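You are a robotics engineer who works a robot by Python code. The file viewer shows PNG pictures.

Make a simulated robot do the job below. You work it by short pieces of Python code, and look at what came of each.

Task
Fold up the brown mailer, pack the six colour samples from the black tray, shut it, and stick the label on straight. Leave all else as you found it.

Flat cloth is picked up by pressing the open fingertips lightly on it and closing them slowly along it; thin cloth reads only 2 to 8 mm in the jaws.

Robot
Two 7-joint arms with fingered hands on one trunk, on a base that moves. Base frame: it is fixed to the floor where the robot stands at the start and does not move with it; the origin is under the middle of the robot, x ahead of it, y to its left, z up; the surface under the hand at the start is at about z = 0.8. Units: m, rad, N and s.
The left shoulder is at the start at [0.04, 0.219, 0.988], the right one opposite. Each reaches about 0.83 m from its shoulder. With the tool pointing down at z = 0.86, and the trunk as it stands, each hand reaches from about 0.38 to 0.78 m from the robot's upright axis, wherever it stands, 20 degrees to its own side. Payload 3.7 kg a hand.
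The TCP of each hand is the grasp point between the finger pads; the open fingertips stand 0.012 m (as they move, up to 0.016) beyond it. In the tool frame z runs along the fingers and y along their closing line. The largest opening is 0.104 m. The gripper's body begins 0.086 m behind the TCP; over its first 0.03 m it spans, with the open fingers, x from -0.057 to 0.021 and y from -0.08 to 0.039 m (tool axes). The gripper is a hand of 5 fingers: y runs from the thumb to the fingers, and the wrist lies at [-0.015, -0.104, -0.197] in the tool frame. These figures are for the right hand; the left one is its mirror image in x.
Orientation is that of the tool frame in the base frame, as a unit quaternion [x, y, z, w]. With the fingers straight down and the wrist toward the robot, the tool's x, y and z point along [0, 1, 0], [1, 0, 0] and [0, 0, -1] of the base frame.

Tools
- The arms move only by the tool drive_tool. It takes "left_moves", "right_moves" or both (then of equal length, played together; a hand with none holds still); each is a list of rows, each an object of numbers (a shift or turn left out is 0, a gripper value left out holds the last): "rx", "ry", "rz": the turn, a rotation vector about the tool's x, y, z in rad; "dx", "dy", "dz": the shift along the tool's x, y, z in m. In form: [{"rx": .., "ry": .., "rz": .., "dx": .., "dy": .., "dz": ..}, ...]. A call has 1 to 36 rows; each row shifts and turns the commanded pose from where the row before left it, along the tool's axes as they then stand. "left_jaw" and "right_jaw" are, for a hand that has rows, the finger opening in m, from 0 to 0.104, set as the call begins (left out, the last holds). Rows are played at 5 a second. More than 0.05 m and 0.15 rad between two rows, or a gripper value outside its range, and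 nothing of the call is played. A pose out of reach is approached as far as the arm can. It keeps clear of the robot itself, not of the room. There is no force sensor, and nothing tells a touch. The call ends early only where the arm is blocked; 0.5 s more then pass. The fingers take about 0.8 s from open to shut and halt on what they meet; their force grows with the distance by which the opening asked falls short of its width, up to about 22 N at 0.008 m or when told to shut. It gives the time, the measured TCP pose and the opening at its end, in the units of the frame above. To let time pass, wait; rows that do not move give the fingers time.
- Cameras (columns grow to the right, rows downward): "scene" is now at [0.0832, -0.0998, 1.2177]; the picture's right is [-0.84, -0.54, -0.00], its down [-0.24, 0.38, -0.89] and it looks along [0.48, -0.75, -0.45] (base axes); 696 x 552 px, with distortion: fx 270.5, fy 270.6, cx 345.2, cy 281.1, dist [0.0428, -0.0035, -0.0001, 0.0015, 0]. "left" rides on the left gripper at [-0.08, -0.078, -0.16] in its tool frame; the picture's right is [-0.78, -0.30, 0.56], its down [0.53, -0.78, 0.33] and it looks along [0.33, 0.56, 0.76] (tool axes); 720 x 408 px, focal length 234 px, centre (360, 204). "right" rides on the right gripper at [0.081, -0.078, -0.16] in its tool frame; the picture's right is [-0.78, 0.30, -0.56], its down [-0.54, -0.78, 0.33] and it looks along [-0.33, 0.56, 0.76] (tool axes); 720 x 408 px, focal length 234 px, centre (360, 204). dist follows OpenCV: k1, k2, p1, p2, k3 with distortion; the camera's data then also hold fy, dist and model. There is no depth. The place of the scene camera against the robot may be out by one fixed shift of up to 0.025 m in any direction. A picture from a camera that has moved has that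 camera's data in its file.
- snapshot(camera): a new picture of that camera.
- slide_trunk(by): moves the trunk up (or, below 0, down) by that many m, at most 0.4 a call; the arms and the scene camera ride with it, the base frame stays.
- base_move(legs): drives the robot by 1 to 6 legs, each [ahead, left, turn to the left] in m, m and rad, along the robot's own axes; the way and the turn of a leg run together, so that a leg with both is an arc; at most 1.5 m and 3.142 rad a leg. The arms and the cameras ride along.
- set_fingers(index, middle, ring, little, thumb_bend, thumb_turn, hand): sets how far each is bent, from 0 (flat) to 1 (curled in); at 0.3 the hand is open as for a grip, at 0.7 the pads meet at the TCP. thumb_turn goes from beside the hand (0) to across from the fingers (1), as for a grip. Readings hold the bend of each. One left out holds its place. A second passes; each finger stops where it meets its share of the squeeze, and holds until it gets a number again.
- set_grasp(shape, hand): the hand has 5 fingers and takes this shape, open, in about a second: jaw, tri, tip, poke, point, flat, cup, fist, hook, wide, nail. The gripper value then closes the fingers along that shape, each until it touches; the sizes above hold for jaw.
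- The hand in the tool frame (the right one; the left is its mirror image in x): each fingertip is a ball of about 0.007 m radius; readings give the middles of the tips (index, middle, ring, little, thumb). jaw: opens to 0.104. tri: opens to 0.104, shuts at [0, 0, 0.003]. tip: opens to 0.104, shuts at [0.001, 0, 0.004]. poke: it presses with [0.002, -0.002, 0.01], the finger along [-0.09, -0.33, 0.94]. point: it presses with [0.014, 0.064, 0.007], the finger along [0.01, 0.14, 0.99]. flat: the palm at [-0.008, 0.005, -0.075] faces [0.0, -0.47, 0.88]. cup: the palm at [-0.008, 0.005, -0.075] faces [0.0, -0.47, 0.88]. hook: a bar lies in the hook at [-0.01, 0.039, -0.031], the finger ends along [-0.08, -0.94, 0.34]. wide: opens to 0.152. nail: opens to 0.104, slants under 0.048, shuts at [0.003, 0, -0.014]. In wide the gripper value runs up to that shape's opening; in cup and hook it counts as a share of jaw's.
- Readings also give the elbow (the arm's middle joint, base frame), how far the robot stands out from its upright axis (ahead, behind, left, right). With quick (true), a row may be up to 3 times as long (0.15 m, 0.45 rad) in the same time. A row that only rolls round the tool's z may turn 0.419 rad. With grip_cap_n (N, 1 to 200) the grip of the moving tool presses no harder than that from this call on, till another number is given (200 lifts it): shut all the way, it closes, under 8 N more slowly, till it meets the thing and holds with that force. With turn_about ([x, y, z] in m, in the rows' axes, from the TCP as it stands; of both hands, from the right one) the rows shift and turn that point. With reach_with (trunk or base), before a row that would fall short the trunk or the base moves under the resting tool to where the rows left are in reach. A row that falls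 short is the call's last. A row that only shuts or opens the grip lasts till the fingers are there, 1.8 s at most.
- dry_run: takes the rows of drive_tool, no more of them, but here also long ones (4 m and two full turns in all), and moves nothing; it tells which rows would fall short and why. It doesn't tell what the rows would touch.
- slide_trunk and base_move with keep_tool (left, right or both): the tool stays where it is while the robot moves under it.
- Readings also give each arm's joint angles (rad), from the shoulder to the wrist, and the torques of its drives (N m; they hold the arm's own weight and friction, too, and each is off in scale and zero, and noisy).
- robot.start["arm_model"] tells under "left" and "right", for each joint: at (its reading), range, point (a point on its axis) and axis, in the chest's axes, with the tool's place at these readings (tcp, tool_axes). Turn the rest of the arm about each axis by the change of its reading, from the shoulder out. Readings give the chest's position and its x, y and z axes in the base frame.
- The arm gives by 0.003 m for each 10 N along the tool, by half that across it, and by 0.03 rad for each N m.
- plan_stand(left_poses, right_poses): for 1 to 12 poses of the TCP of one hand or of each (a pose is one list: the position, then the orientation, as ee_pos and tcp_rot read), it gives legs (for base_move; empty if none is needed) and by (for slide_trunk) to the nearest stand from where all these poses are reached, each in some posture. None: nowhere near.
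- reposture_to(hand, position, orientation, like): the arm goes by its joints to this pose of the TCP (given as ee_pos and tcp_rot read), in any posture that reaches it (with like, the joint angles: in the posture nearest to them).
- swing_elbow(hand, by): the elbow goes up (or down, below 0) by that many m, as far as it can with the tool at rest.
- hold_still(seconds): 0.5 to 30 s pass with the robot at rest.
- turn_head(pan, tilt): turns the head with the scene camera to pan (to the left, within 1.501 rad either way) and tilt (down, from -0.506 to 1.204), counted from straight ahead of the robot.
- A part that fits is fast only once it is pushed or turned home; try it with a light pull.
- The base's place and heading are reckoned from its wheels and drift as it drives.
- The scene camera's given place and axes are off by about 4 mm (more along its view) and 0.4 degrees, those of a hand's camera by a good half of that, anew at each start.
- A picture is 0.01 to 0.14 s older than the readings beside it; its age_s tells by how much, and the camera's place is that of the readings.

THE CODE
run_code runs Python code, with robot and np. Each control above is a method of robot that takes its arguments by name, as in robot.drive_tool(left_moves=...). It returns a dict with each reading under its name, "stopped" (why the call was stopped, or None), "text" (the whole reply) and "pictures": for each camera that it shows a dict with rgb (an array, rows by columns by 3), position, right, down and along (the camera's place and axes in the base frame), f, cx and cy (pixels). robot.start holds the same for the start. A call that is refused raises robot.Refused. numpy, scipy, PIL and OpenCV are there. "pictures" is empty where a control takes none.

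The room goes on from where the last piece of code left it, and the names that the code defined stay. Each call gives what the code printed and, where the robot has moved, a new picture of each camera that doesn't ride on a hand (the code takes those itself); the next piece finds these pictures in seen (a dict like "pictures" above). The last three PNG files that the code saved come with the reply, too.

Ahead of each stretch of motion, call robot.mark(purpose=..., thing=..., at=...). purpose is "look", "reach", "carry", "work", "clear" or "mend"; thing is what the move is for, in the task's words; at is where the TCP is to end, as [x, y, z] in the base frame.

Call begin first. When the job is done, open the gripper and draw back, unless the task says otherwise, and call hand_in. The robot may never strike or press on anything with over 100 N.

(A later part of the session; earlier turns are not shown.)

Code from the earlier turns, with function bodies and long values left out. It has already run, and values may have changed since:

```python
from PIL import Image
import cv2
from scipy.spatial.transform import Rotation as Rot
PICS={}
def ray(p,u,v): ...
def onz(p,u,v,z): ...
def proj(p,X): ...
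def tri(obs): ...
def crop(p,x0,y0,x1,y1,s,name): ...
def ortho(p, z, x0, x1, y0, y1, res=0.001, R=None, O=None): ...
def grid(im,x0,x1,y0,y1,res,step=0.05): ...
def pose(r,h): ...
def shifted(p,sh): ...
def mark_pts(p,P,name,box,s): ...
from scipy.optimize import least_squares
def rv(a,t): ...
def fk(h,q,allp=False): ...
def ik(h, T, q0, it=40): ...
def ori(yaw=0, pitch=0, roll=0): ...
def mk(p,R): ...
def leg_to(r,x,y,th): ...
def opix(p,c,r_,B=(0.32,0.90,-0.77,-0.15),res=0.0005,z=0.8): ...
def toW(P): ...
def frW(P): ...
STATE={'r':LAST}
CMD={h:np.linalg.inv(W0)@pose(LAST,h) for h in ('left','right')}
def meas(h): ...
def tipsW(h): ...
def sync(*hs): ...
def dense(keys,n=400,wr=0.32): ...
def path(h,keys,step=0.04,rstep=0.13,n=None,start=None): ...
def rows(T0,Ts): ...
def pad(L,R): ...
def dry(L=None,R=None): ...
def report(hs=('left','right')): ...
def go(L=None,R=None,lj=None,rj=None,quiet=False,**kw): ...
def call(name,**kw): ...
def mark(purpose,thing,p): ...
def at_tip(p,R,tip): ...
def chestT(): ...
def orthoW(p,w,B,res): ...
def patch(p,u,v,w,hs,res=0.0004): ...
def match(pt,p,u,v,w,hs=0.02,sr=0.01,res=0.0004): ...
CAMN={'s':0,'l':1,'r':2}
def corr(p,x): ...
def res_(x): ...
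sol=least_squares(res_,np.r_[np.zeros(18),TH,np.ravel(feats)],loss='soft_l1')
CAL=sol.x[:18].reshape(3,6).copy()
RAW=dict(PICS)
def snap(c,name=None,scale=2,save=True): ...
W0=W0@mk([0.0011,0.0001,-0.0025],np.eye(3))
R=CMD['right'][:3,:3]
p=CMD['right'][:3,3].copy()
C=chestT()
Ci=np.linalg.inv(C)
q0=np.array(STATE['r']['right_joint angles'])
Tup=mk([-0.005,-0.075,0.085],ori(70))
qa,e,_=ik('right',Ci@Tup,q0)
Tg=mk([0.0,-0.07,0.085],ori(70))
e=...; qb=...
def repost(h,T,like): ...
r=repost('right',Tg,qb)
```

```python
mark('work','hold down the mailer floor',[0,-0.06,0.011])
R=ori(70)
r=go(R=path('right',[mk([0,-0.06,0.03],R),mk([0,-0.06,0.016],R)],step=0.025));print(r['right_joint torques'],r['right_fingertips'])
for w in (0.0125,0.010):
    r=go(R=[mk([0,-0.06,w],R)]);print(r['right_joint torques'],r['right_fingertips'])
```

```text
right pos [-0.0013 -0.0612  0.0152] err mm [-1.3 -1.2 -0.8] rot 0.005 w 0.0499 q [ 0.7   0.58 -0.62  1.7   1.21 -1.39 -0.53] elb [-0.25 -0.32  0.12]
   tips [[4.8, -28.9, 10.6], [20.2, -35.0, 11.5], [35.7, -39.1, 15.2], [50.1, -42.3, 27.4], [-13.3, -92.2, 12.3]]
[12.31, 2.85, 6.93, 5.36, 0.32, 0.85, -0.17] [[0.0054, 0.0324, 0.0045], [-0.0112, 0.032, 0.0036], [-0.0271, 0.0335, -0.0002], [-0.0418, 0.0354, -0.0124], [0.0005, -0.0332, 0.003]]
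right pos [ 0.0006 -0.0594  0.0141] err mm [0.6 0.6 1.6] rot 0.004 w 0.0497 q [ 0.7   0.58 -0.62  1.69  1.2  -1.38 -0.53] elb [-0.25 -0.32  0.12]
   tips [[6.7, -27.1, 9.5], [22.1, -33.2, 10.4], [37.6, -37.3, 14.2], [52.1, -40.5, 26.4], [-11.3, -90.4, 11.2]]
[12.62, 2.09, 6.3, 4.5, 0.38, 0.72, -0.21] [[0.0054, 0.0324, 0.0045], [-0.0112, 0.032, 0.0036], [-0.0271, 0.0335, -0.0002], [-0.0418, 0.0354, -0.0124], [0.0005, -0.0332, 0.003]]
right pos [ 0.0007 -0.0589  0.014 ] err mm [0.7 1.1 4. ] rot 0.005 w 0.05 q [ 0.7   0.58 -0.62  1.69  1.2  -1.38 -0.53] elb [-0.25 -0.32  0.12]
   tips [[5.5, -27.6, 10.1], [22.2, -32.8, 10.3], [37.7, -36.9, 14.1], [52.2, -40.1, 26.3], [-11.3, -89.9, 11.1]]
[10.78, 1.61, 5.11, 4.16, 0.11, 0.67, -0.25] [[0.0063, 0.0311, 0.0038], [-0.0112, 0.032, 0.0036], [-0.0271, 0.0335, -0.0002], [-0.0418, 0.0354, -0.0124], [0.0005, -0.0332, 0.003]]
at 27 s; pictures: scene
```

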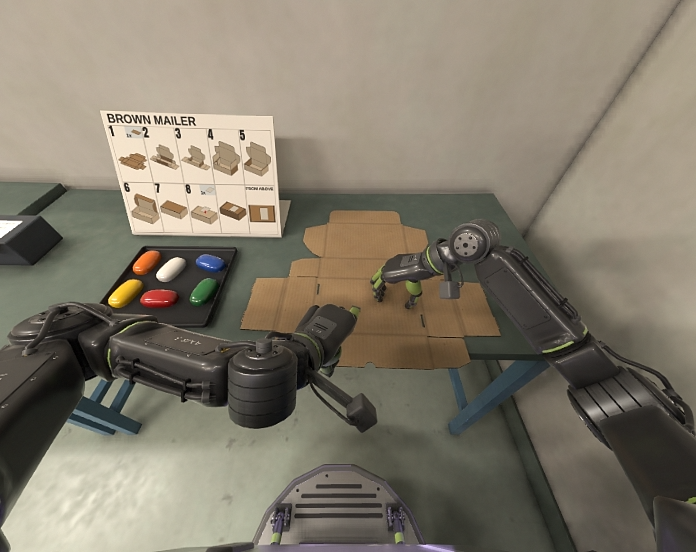

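```python
TH=0.003
l3=PICS['l3'];l3raw=RAW['l3']
for nm,c,r_ in [('fl',374,968),('bl',381,640),('br',890,653),('fr',878,980),('fwtopR',873,1123),('earhingeR',884,570),('earhingeL',386,570),('earR',1038,548),('earR2',990,520),('earR3',1036,652),('lidcrease',640,502),('backcrease',640,648),('frontcrease',640,972),('lidR0',873,503),('wingR',1007,253),('wingR2',1005,373),('wingR3',880,205),('wingmid',935,468),('lidtop',640,186),('tuck',640,46),('tuckR',874,120),('innerR',1197,675),('strip0',1034,800),('strip1',1050,800),('innerL',67,945)]:
    print(nm,toW(onz(l3,*opix(l3raw,c,r_),W0[2,3]+TH)))
def Hs(p,ax,a):
    R=Rot.from_rotvec(np.array(ax,float)*np.radians(a)).as_matrix();return mk(np.array(p)-R@np.array(p),R)
hD,hW,hE,hL=0.0815,0.127,0.1235,0.1155
HF,HB,LL,LT,HO,HS,HI=0.0725,0.0735,0.157,0.070,0.075,0.0075,0.0715
ANG=dict(f=0,b=0,lid=0,tuck=0,**{k+s:0 for k in ['ef','eb','o','s','i','w'] for s in 'LR'})
BOXT=np.eye(4)
def panels(A=None,B=None):
    a=dict(ANG);a.update(A or {});B=BOXT if B is None else B;m=TH/2;P={}
    def add(n,T,pts):P[n]=(T,np.array([[x,y,m,1] for x,y in pts])@T.T[:,:3])
    add('base',B,[(-hD,-hW),(hD,-hW),(hD,hW),(-hD,hW)])
    F=B@Hs([-hD,0,m],[0,1,0],a['f']);add('f',F,[(-hD,-hE),(-hD-HF,-hE),(-hD-HF,hE),(-hD,hE)])
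    K=B@Hs([hD,0,m],[0,-1,0],a['b']);add('b',K,[(hD,-hE),(hD+HB,-hE),(hD+HB,hE),(hD,hE)])
    u1=hD+HB;L=K@Hs([u1,0,m],[0,-1,0],a['lid']);u2=u1+LL;add('lid',L,[(u1,-hL),(u2,-hL),(u2,hL),(u1,hL)])
    add('tuck',L@Hs([u2,0,m],[0,-1,0],a['tuck']),[(u2,-0.112),(u2+0.052,-0.112),(u2+0.065,-0.106),(u2+LT,-0.094),(u2+LT,0.094),(u2+0.065,0.106),(u2+0.052,0.112),(u2,0.112)])
    for s,g in (('L',1),('R',-1)):
        for n,T,d in (('ef',F,-1),('eb',K,1)):
            add(n+s,T@Hs([0,g*hE,m],[g,0,0],a[n+s]),[(d*(hD+0.002),g*hE),(d*(hD+0.002),g*(hE+0.076)),(d*(hD+0.055),g*(hE+0.076)),(d*(hD+0.068),g*(hE+0.052)),(d*(hD+0.071),g*hE)])
        O=B@Hs([0,g*hW,m],[g,0,0],a['o'+s]);v1=hW+HO;add('o'+s,O,[(-hD,g*hW),(-hD,g*v1),(hD,g*v1),(hD,g*hW)])
        S=O@Hs([0,g*v1,m],[g,0,0],a['s'+s]);v2=v1+HS;add('s'+s,S,[(-0.078,g*v1),(-0.078,g*v2),(0.078,g*v2),(0.078,g*v1)])
        I=S@Hs([0,g*v2,m],[g,0,0],a['i'+s]);v3=v2+HI;add('i'+s,I,[(-0.078,g*v2),(-0.0745,g*v3),(0.0745,g*v3),(0.078,g*v2)])
        add('w'+s,L@Hs([0,g*hL,m],[g,0,0],a['w'+s]),[(u1+0.002,g*hL),(u1+0.006,g*(hL+0.015)),(u1+0.02,g*(hL+0.032)),(u1+0.067,g*(hL+0.065)),(u1+0.127,g*(hL+0.065)),(u2-0.008,g*hL)])
    return P
def overlay(p,name,A=None,B=None,s=2,box=None,pts=None,only=None):
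    h,w=p['rgb'].shape[:2];box=box or (0,0,w,h);im=np.array(crop(p,*box,s,name))
    for n,(T,Q) in panels(A,B).items():
        if only is not None and n not in only: continue
        for i in range(len(Q)):
            X=frW(np.linspace(Q[i],Q[(i+1)%len(Q)],8));d=(X-p['position']);z=d@p['along']
            if (z<0.03).any() or (np.linalg.norm(d,axis=1)/z>2.6).any():continue
            uv=(proj(p,X)+0.5-box[:2])*s
            cv2.polylines(im,[np.round(uv*8).astype(np.int32)],False,(0,255,255),1,cv2.LINE_AA,3)
    if pts is not None:
        for u,v in (proj(p,frW(pts))+0.5-box[:2])*s: cv2.circle(im,(int(u),int(v)),3,(255,0,0),-1)
    Image.fromarray(im).save(name+'.png')
overlay(PICS['l3'],'a');overlay(PICS['r4'],'b')
# thumb shape in nail
Tl=W0@mk([-0.1443,0.0537,0.0627],ori(-25,15))
def intool(p,u,v,T,x=0):
    o,d=ray(p,u,v);Ti=np.linalg.inv(T);o=Ti[:3,:3]@o+Ti[:3,3];d=Ti[:3,:3]@d;return o+d*(x-o[0])/d[0]
Tl=W0@meas('left')
for nm,u,v in [('tip',364,280),('tipend',364,270),('IP',372,310),('MCP',330,305),('itip',342,212),('iend',346,219),('iPIP',315,178)]: print(nm,intool(PICS['l4'],u,v,Tl,-0.002))
TT=np.array([-0.0011,-0.0303,-0.0151])
def arc_f(th,rho=0.058,v=0.055):
    t=np.radians(th);return np.array([-hD-rho*np.cos(t)-0.0085*np.sin(t),v,TH/2+rho*np.sin(t)-0.0085*np.cos(t)])
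K1=[at_tip([-0.175,0.065,0.02],ori(-25,25),TT),at_tip([-0.170,0.063,-0.010],ori(-25,31),TT),at_tip([-0.142,0.055,-0.012],ori(-25,31),TT)]
K2=[at_tip(arc_f(t),ori(-25,31-0.33*t),TT) for t in range(10,116,15)]
L1=path('left',K1,step=0.02);L2=path('left',K2,step=0.012,start=L1[-1])
dry(L1+L2);print(len(L1),len(L2))
```

```text
fl [-0.0834  0.1258  0.003 ]
bl [0.0785 0.1263 0.003 ]
br [ 0.0786 -0.1248  0.003 ]
fr [-0.0827 -0.1233  0.003 ]
fwtopR [-0.1534 -0.1227  0.003 ]
earhingeR [ 0.1193 -0.1207  0.003 ]
earhingeL [0.113  0.1247 0.003 ]
earR [ 0.132  -0.1961  0.003 ]
earR2 [ 0.1452 -0.1722  0.003 ]
earR3 [ 0.0809 -0.1966  0.003 ]
lidcrease [0.1497 0.0003 0.003 ]
backcrease [ 0.0779 -0.0016  0.003 ]
frontcrease [-0.0819 -0.0057  0.003 ]
lidR0 [ 0.1521 -0.1144  0.003 ]
wingR [ 0.2763 -0.1768  0.003 ]
wingR2 [ 0.2175 -0.1775  0.003 ]
wingR3 [ 0.2983 -0.1138  0.003 ]
wingmid [ 0.17   -0.1444  0.003 ]
lidtop [0.3047 0.0044 0.003 ]
tuck [0.3733 0.0062 0.003 ]
tuckR [ 0.3398 -0.1097  0.003 ]
innerR [ 0.0716 -0.2761  0.003 ]
strip0 [ 0.008  -0.1977  0.003 ]
strip1 [ 0.0082 -0.2055  0.003 ]
innerL [-0.0761  0.278   0.003 ]
tip [-0.002  -0.0309 -0.0182]
tipend [-0.002  -0.023  -0.0137]
IP [-0.002  -0.0508 -0.0202]
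MCP [-0.002  -0.0475 -0.0595]
itip [-0.002   0.0273 -0.0184]
iend [-0.002   0.0212 -0.0156]
iPIP [-0.002  0.052 -0.043]
every row is in reach
left fingertips at the last pose, as now bent (base frame): [[0.375, -0.534, 0.85], [0.359, -0.508, 0.887], [0.367, -0.494, 0.895], [0.374, -0.485, 0.902], [0.329, -0.497, 0.858]]
6 9
at 27 s; pictures: scene, a.png, b.png
```

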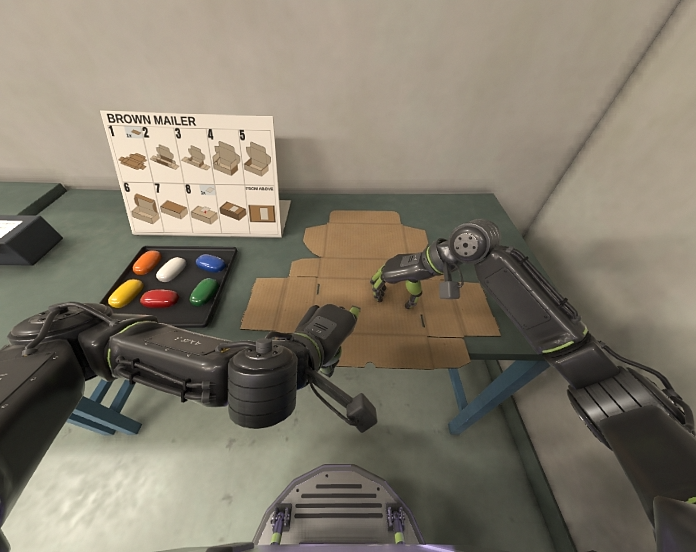

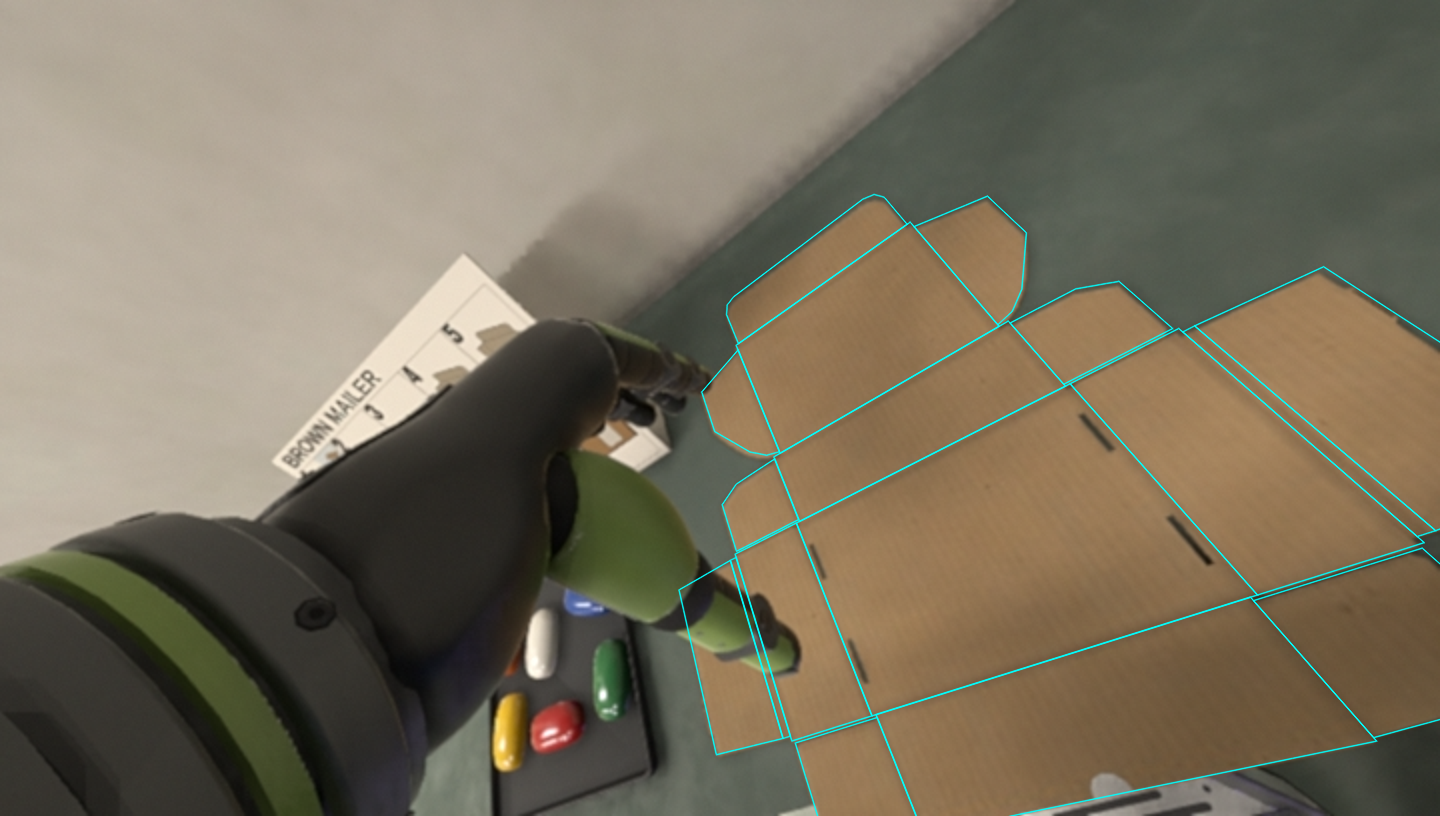

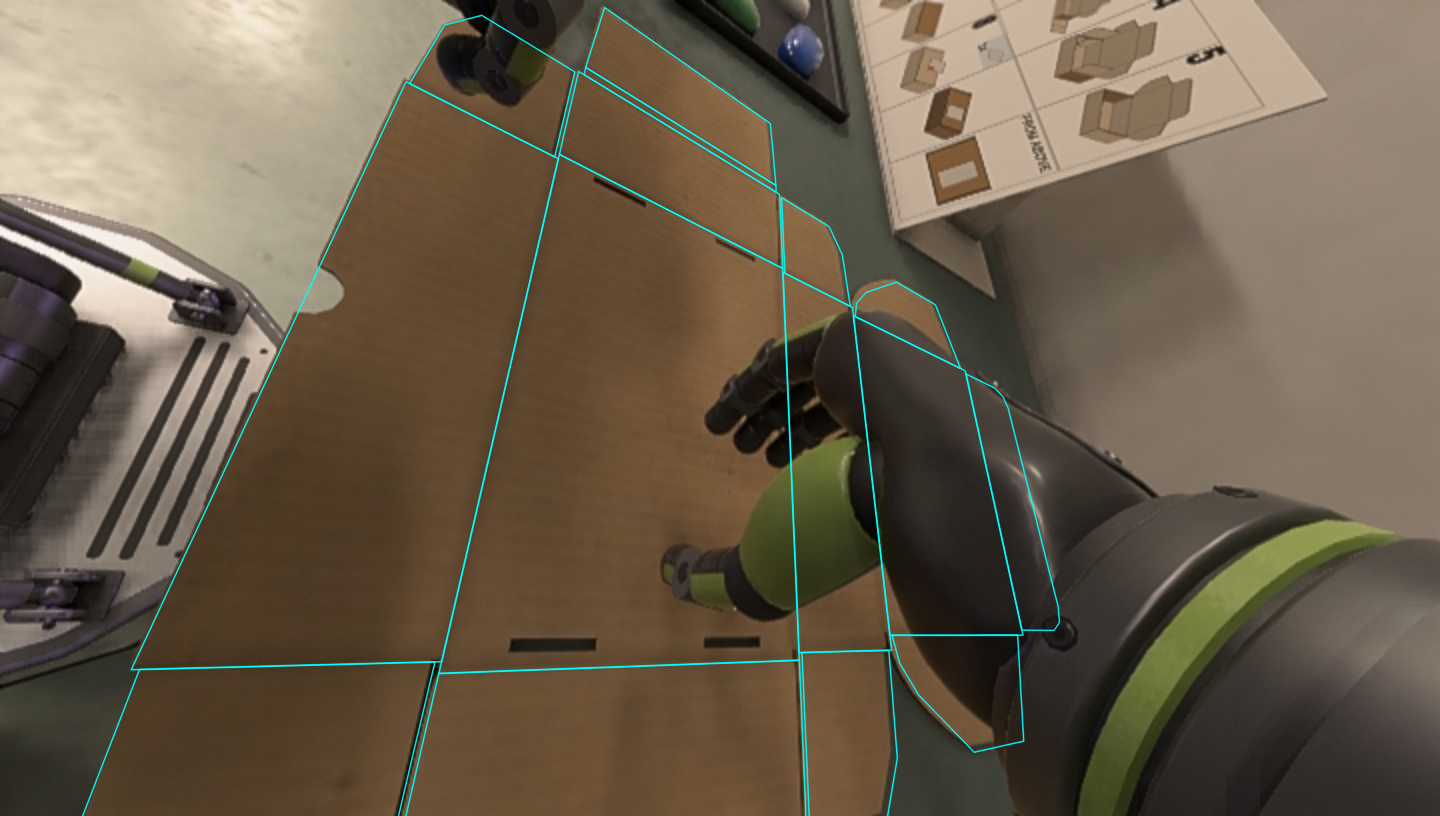

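```python
hD,hW,hE,hL=0.0803,0.126,0.1228,0.1150
HF,HB,LL,LT,HO,HS,HI=0.072,0.072,0.155,0.069,0.074,0.0075,0.071
dW=mk([-0.0015,0.001,0],np.eye(3));W0=W0@dW
for h in CMD:CMD[h]=np.linalg.inv(dW)@CMD[h]
K1=[at_tip([-0.174,0.065,0.02],ori(-25,25),TT),at_tip([-0.169,0.063,-0.010],ori(-25,31),TT),at_tip([-0.142,0.055,-0.012],ori(-25,31),TT)]
K2=[at_tip(arc_f(t,0.061),ori(-25,31-0.33*t),TT) for t in range(10,116,15)]
L1=path('left',K1,step=0.02);L2=path('left',K2,step=0.012,start=L1[-1])
mark('work','fold up the front wall',L2[-1][:3,3])
r=go(L1+L2)
snap('left','l5');snap('right','r5')
overlay(PICS['r5'],'r5',dict(f=115));overlay(PICS['l5'],'l5',dict(f=115))
```

```text
left pos [-0.0356  0.0432  0.039 ] err mm [ 0.5 -0.9 -2.7] rot 0.004 w 0.0444 q [ 1.26  0.36 -1.43  1.84  0.86 -1.37  1.  ] elb [-0.17  0.38  0.22]
   tips [[-8.5, 28.9, 49.2], [-30.3, 50.3, 85.5], [-24.8, 65.7, 94.3], [-21.0, 75.8, 101.8], [-60.6, 53.4, 57.1]]
at 31 s; pictures: scene, r5.png, l5.png
```

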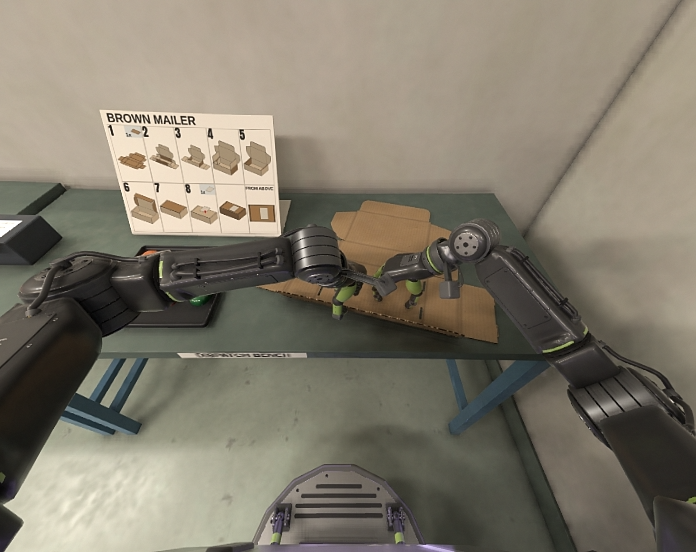

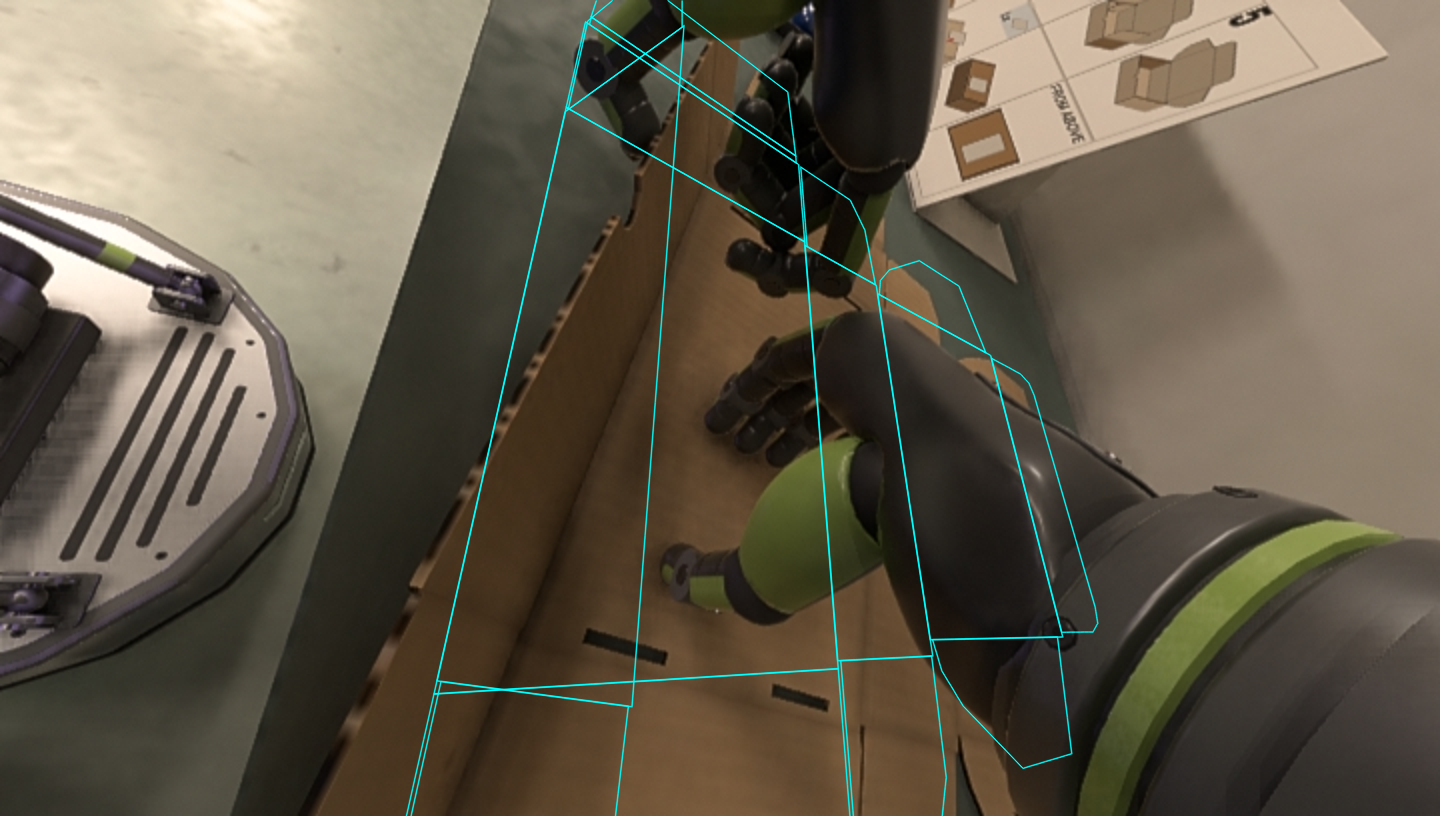

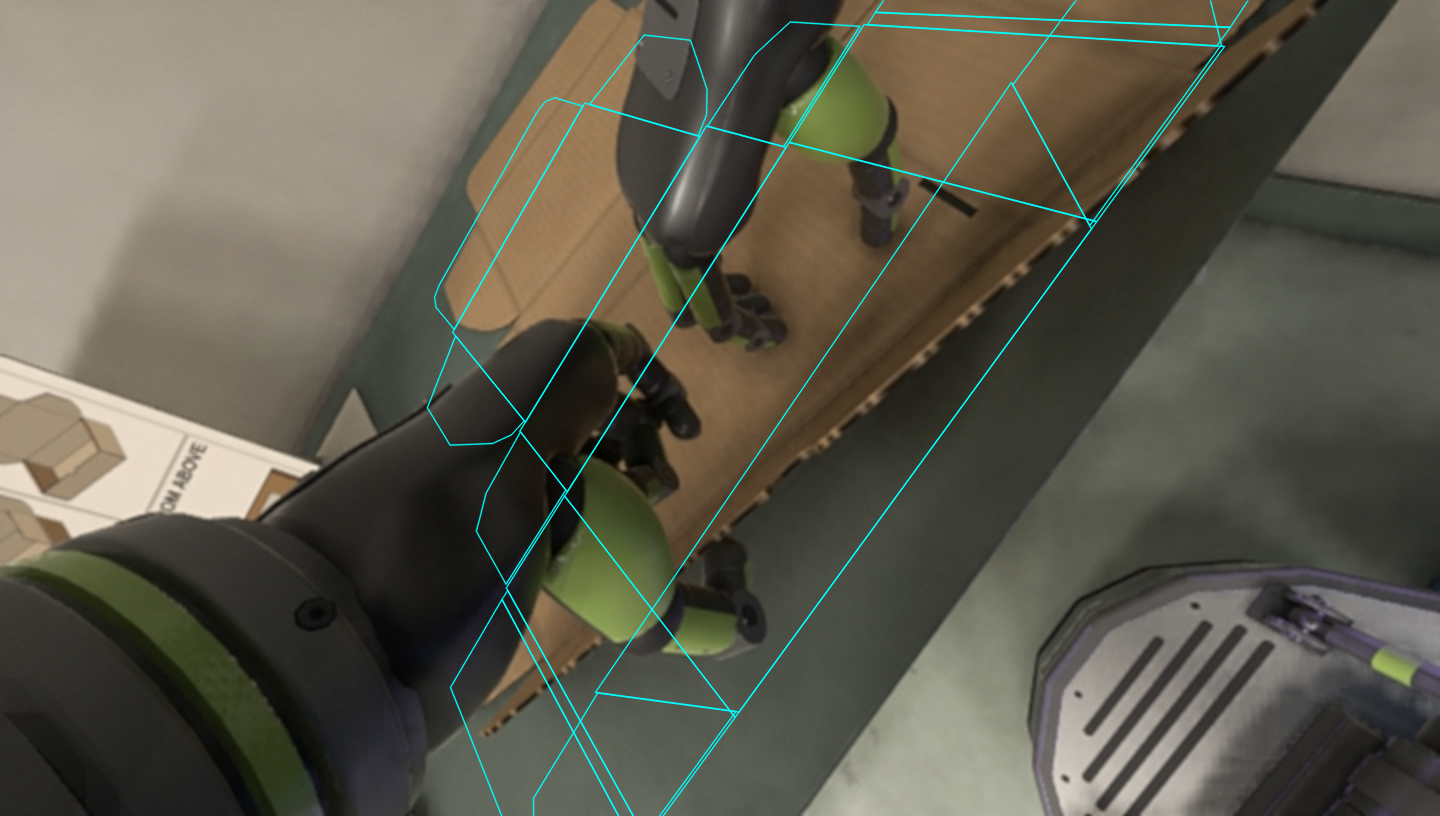

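```python
report(['right']);r=STATE['r'];print(r['right_joint torques'],r['right_fingertips'],r['left_joint torques'],r['left_fingertips'])
def Bpose(u,v,yaw,w=0,rx=0,ry=0): return mk([u,v,w],Rot.from_euler('ZYX',[yaw,ry,rx],degrees=True).as_matrix())
def fit(obs,free,x0=None,b0=None,full=False):
    # obs: (pic, panel, (u,v[,w]) or ((u,v),(u,v)) for an edge, px, py) with px,py in the 2x picture
    x0=x0 or {}
    bk=['u','v','yaw','w','rx','ry'];b=dict(zip(bk,b0 if b0 is not None else BP))
    init=[x0.get(k,b[k] if k in b else ANG[k]) for k in free]
    def f(x):
        d=dict(zip(free,x));bb={**b,**{k:d[k] for k in d if k in b}};P=panels({**x0,**{k:d[k] for k in d if k not in b}},Bpose(**bb));out=[]
        for n,pn,q,px,py in obs:
            p=PICS[n];T=P[pn][0];uv=np.array([px,py])/2-0.25
            X=lambda q:frW((T@np.r_[q[0],q[1],q[2] if len(q)>2 else TH/2,1])[:3])
            if np.ndim(q[0]):
                o,dd=ray(p,*uv);nn=np.cross(X(q[0])-o,X(q[1])-o);out.append([dd@nn/np.linalg.norm(nn)*p['f']])
            else: out.append(proj(p,X(q))[0]-uv)
        return np.concatenate(out)
    s=least_squares(f,init,x_scale=[0.002 if k in 'uvw' else 1 for k in free]);d=dict(zip(free,s.x))
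    print({k:round(float(v),4) for k,v in d.items()},'res',np.round(s.fun,1));return d
BP=[0,0,0,0,0,0]
def accept(d):
    global BOXT
    for k,v in d.items():
        if k in ANG:ANG[k]=v
        else:BP[['u','v','yaw','w','rx','ry'].index(k)]=v
    BOXT=Bpose(*BP)
SV=0.1203
d=fit([('r5','base',(-0.0585,-SV,TH),585,636),('r5','base',(-0.0265,-SV,TH),665,658),('r5','base',(0.0265,-SV,TH),773,691),('r5','base',(0.0585,-SV,TH),828,706),
       ('l5','base',(-0.0585,-SV,TH),974,213),('l5','base',(-0.0265,-SV,TH),921,184),('r5','f',(-hD-HF,-hE),414,586),('r5','f',(-hD-HF,-0.01),614,217),('r5','f',(-hD-HF,0.01),639,172)],['u','v','yaw','f'],dict(f=70,u=0.04,yaw=-13))
accept(d);snap('scene','s5',save=False)
overlay(PICS['r5'],'r5');overlay(PICS['l5'],'l5');overlay(PICS['s5'],'s5',s=4,box=(220,170,540,380))
```

```text
right pos [ 0.0025 -0.0603  0.0134] err mm [1.  0.7 3.4] rot 0.006 w 0.0501 q [ 0.7   0.58 -0.62  1.7   1.2  -1.38 -0.53] elb [-0.25 -0.32  0.12]
   tips [[6.7, -28.7, 9.6], [23.6, -35.1, 9.1], [39.5, -38.2, 13.8], [53.9, -41.5, 26.0], [-9.6, -91.0, 10.5]]
[10.44, 2.79, 4.83, 4.63, 0.37, 0.24, -0.18] [[0.007, 0.0311, 0.0039], [-0.0111, 0.0309, 0.0044], [-0.0271, 0.0335, -0.0002], [-0.0418, 0.0354, -0.0124], [0.0007, -0.033, 0.0028]] [16.73, -2.47, 6.71, 3.47, -0.86, 0.74, 0.09] [[-0.0015, 0.0292, -0.0138], [0.0086, -0.0037, -0.0464], [0.0248, -0.0063, -0.055], [0.0356, -0.008, -0.0624], [-0.0013, -0.0289, -0.0148]]
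{'u': 0.0463, 'v': -0.0099, 'yaw': -14.0818, 'f': 62.2374} res [-1.   0.7 -0.2  1.3  1.6  0.6  2.1  1.  -0.4  3.2 -0.6  1.1  0.   0.7
  1.3 -3.1 -1.2  0.9]
at 31 s; pictures: r5.png, l5.png, s5.png
```

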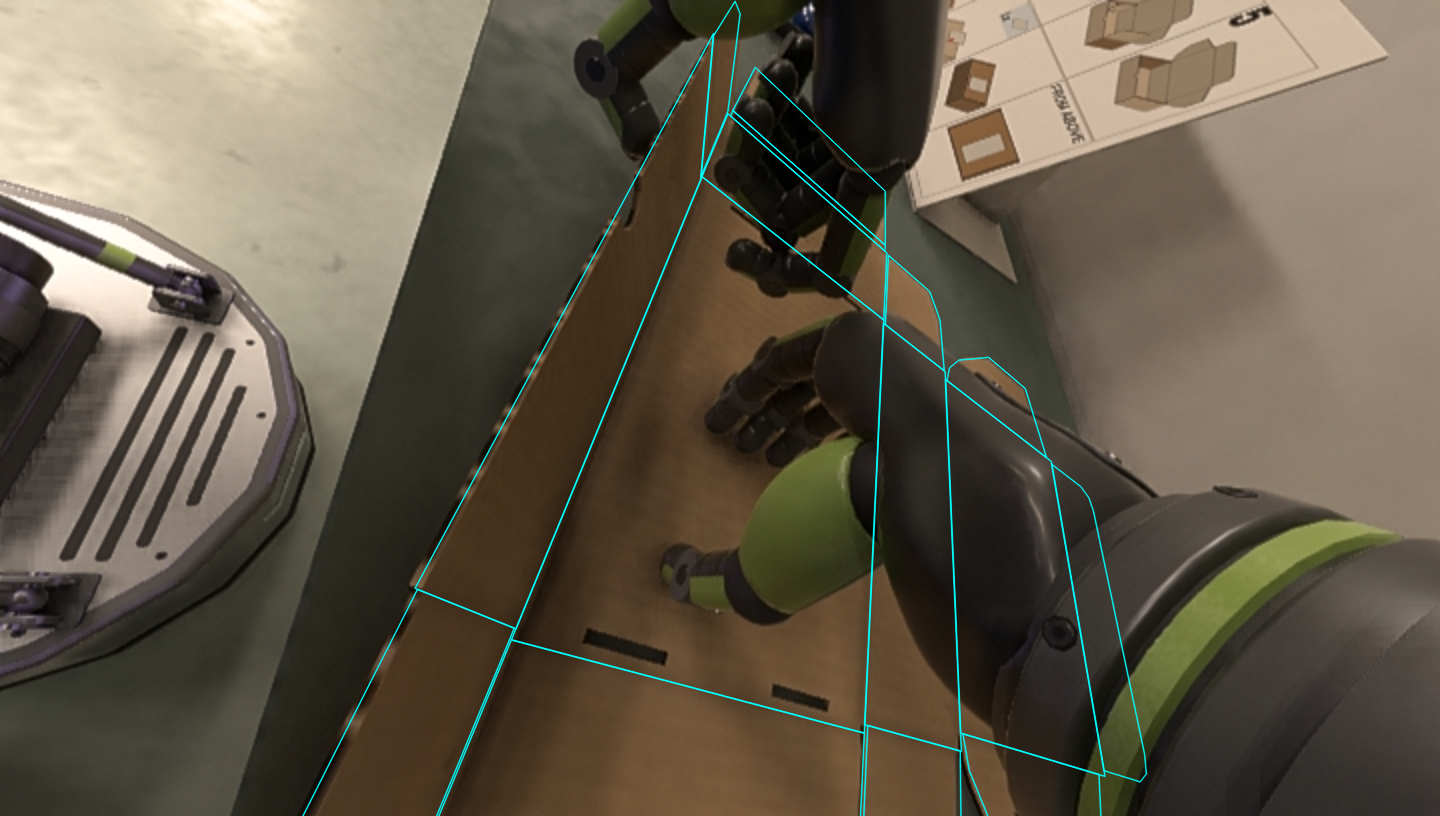

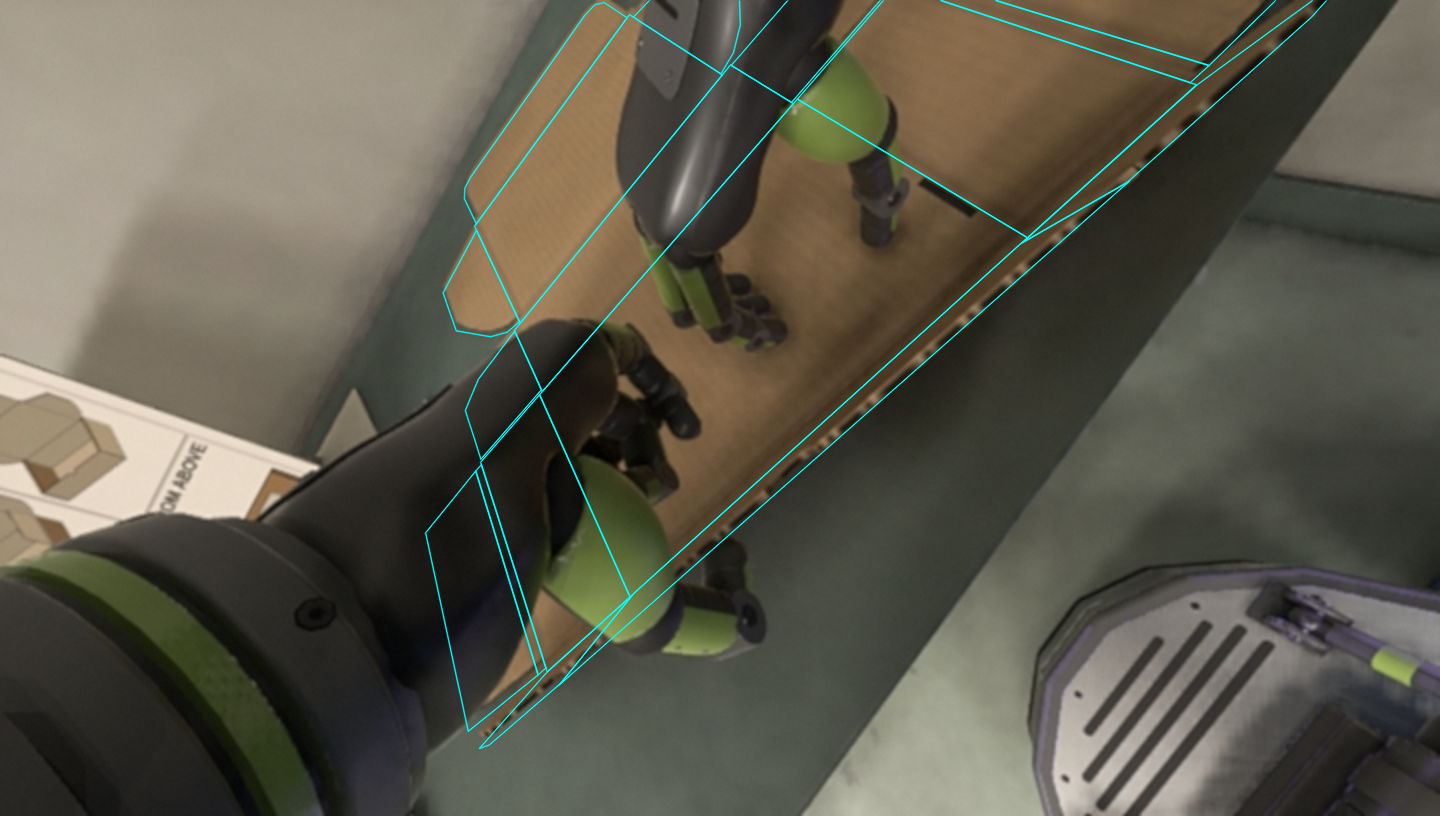

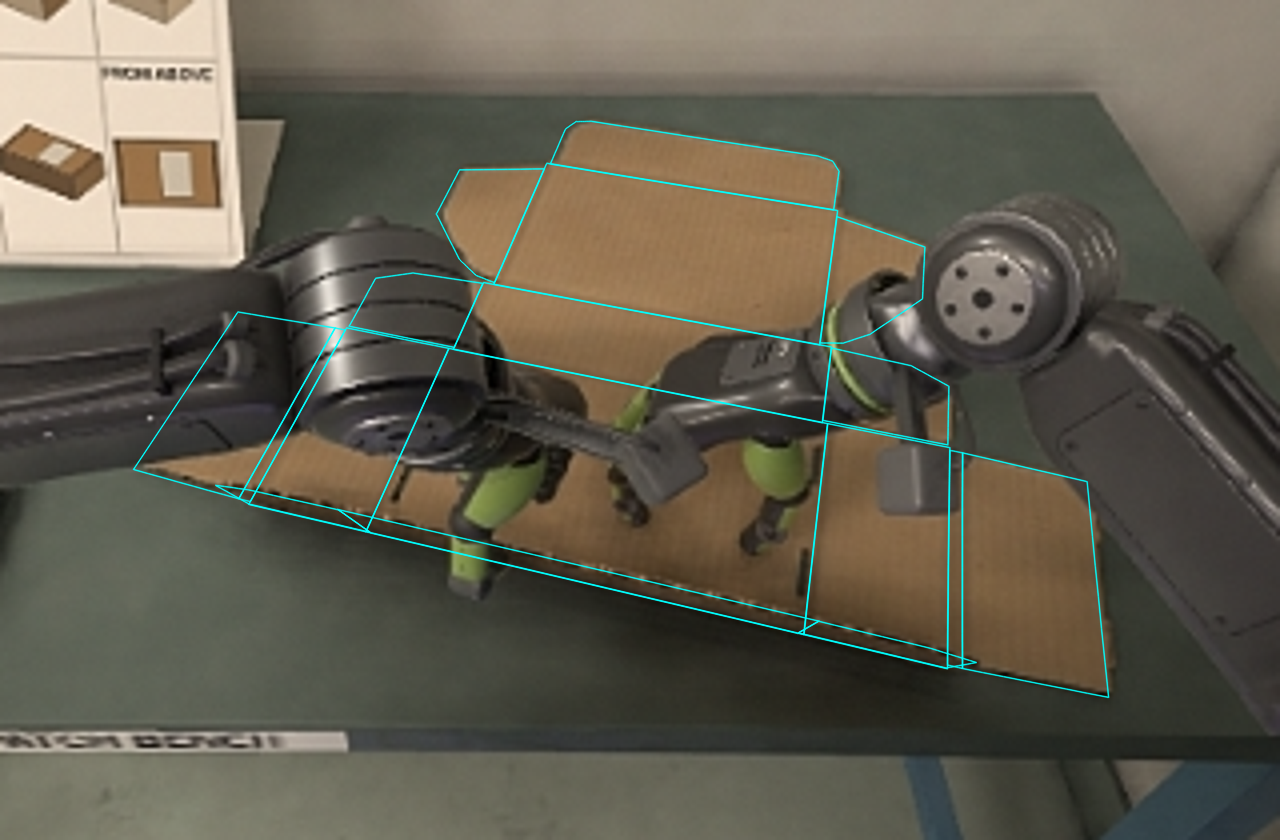

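```python
def force(h,tau0,tau1=None):
    r=STATE['r'];q=r[h+'_joint angles'];F,pts,axs=fk(h,q,True);J=np.cross(axs,F[:3,3]-pts)
    d=np.array(r[h+'_joint torques'] if tau1 is None else tau1)-np.array(tau0)
    wgt=np.array([1,1,1,1.5,3,3,3.]);f=np.linalg.lstsq(J*wgt[:,None],d*wgt,rcond=None)[0]
    return chestT()[:3,:3]@f   # force the hand puts on the world
print(force('right',[12.31,2.85,6.93,5.36,0.32,0.85,-0.17]))
tl=STATE['r']['left_joint torques']
mark('mend','front wall after the blank slid',[-0.06,0.047,0.035])
T=CMD['left'].copy();T[:3,3]+=[-0.026,0.004,-0.008]
r=go(path('left',[T],step=0.01));print(r['left_joint torques'],-force('left',tl),r['left_fingertips'])
snap('left','l6',save=False);snap('right','r6',save=False)
overlay(PICS['r6'],'r6');overlay(PICS['l6'],'l6')
```

```text
[-1.6451  0.3582 -4.1377]
left pos [-0.0627  0.0447  0.0322] err mm [-0.6 -3.4 -1.5] rot 0.002 w 0.0454 q [ 1.23  0.38 -1.45  1.93  0.81 -1.41  1.07] elb [-0.17  0.38  0.21]
   tips [[-35.6, 30.4, 42.4], [-57.4, 51.7, 78.7], [-51.9, 67.1, 87.5], [-48.1, 77.2, 95.1], [-89.5, 55.1, 51.4]]
[14.49, -2.0, 5.59, 3.71, -0.5, 0.39, -0.03] [ 1.5161 -0.8355  3.0942] [[-0.0015, 0.0292, -0.0138], [0.0086, -0.0037, -0.0464], [0.0248, -0.0063, -0.055], [0.0356, -0.008, -0.0624], [-0.0019, -0.0308, -0.0156]]
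at 33 s; pictures: scene, r6.png, l6.png
```

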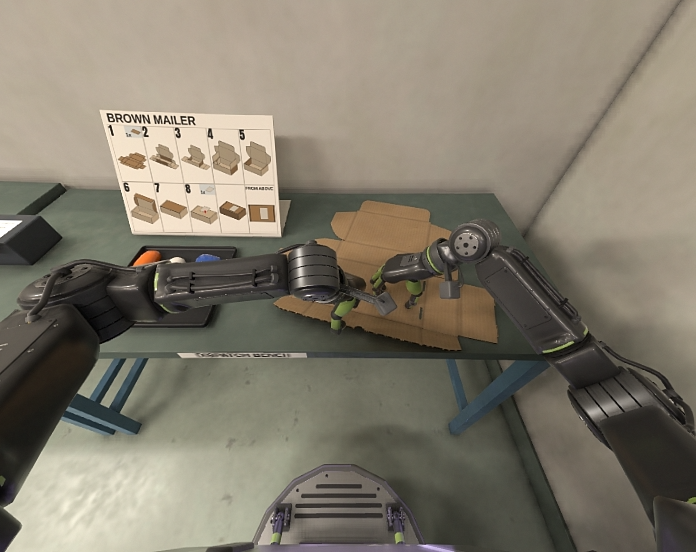

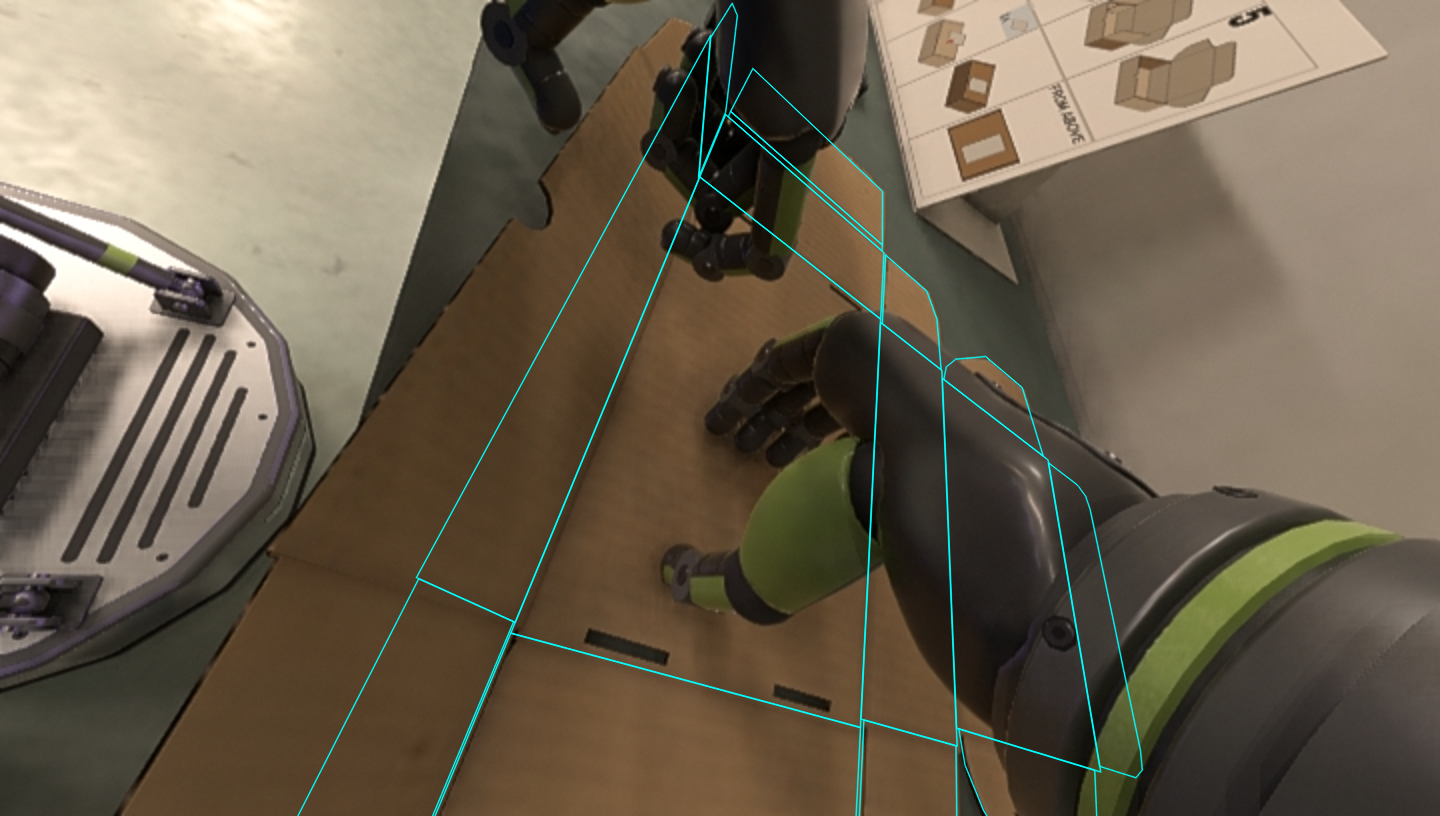

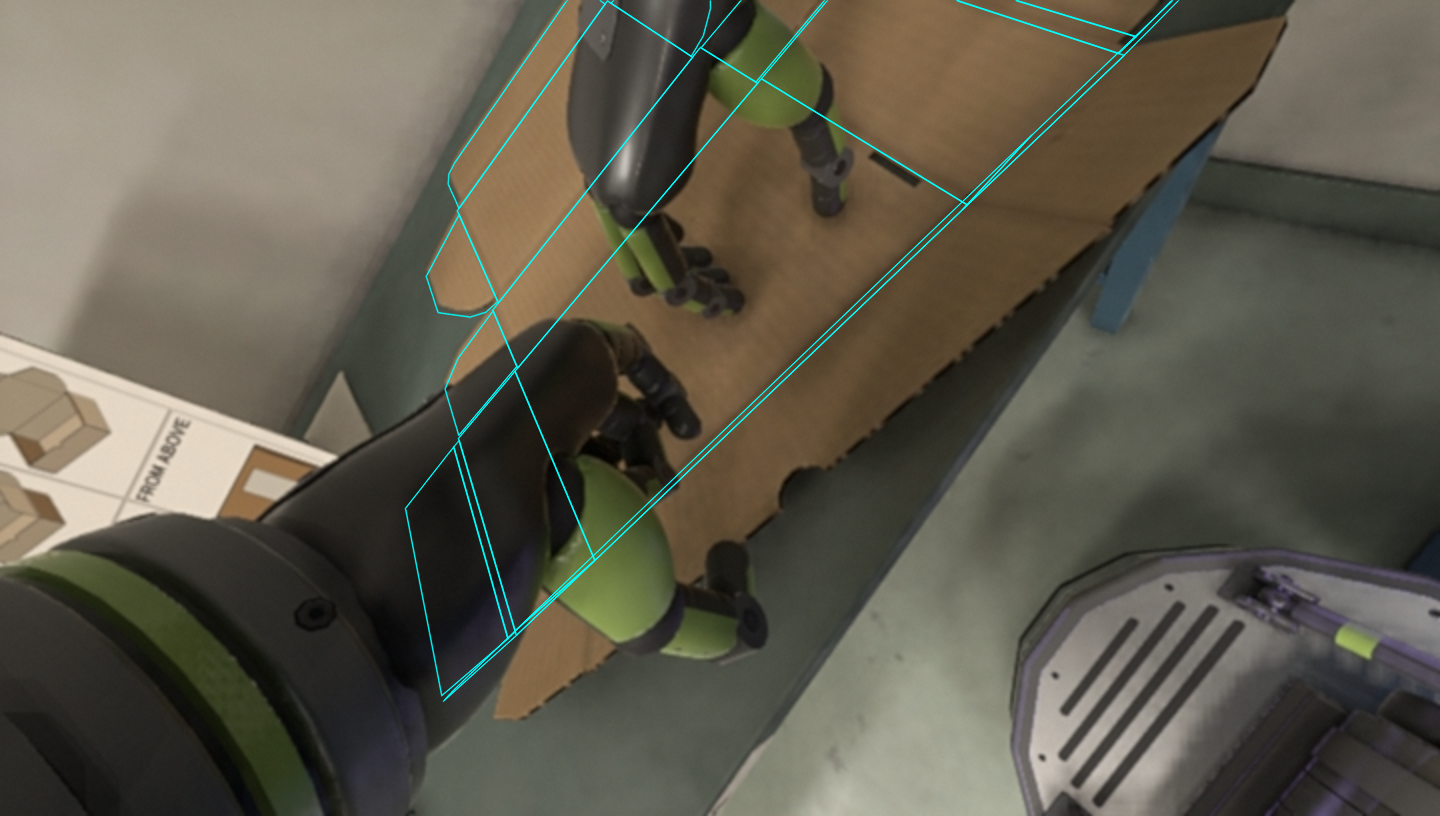

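```python
d=fit([('r6','base',(-0.0585,-SV,TH),586,636),('r6','base',(-0.0265,-SV,TH),667,658),('r6','base',(0.0265,-SV,TH),775,691),('r6','base',(0.0585,-SV,TH),829,706),
       ('l6','base',(-0.0585,-SV,TH),918,182),('l6','base',(-0.0265,-SV,TH),872,155),('r6','f',(-hD-HF,-hE),271,553),('r6','f',(-hD-HF,-0.01),514,217),('r6','f',(-hD-HF,0.01),541,178),('l6','f',(-hD-HF,-0.01),824,469),('l6','f',(-hD-HF,0.01),783,511),('l6','f',(-hD-HF,-hE),1108,226)],['u','v','yaw','f'],dict(f=30))
accept(d)
d=fit([('r6','base',(-0.0585,-SV,TH),586,636),('r6','base',(-0.0265,-SV,TH),667,658),('r6','base',(0.0265,-SV,TH),775,691),('r6','base',(0.0585,-SV,TH),829,706),
       ('r6','f',(-hD-HF,-hE),271,553),('r6','f',(-hD-HF,-0.01),514,217),('r6','f',(-hD-HF,0.01),541,178)],['u','v','yaw','f'],dict(f=30))
d=fit([('r5','base',(-0.0585,-SV,TH),585,636),('r5','base',(-0.0265,-SV,TH),665,658),('r5','base',(0.0265,-SV,TH),773,691),('r5','base',(0.0585,-SV,TH),828,706),
       ('r5','f',(-hD-HF,-hE),414,586),('r5','f',(-hD-HF,-0.01),614,217),('r5','f',(-hD-HF,0.01),639,172)],['u','v','yaw','f'],dict(f=70))
overlay(PICS['r6'],'r6');overlay(PICS['l6'],'l6')
```

```text
{'u': 0.0474, 'v': -0.0116, 'yaw': -13.9072, 'f': 32.1662} res [-0.6  0.8 -0.8  1.   0.3 -0.1  1.2  0.2  0.1  1.2 -0.7 -0.   0.   0.6
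 -0.6 -0.8 -1.6  1.2 -1.4  2.3 -1.5 -0.9 -0.6 -0.3]
{'u': 0.0475, 'v': -0.0115, 'yaw': -14.0059, 'f': 32.3958} res [-0.6  0.3 -0.8  0.7  0.3 -0.2  1.1  0.1  0.7 -0.3  0.1 -1.2 -0.9  0.9]
{'u': 0.0461, 'v': -0.0096, 'yaw': -14.0627, 'f': 62.3755} res [-1.1  0.3 -0.3  0.9  1.4  0.2  2.   0.6  0.2  0.1  1.4 -3.5 -1.2  0.5]
at 33 s; pictures: r6.png, l6.png
```

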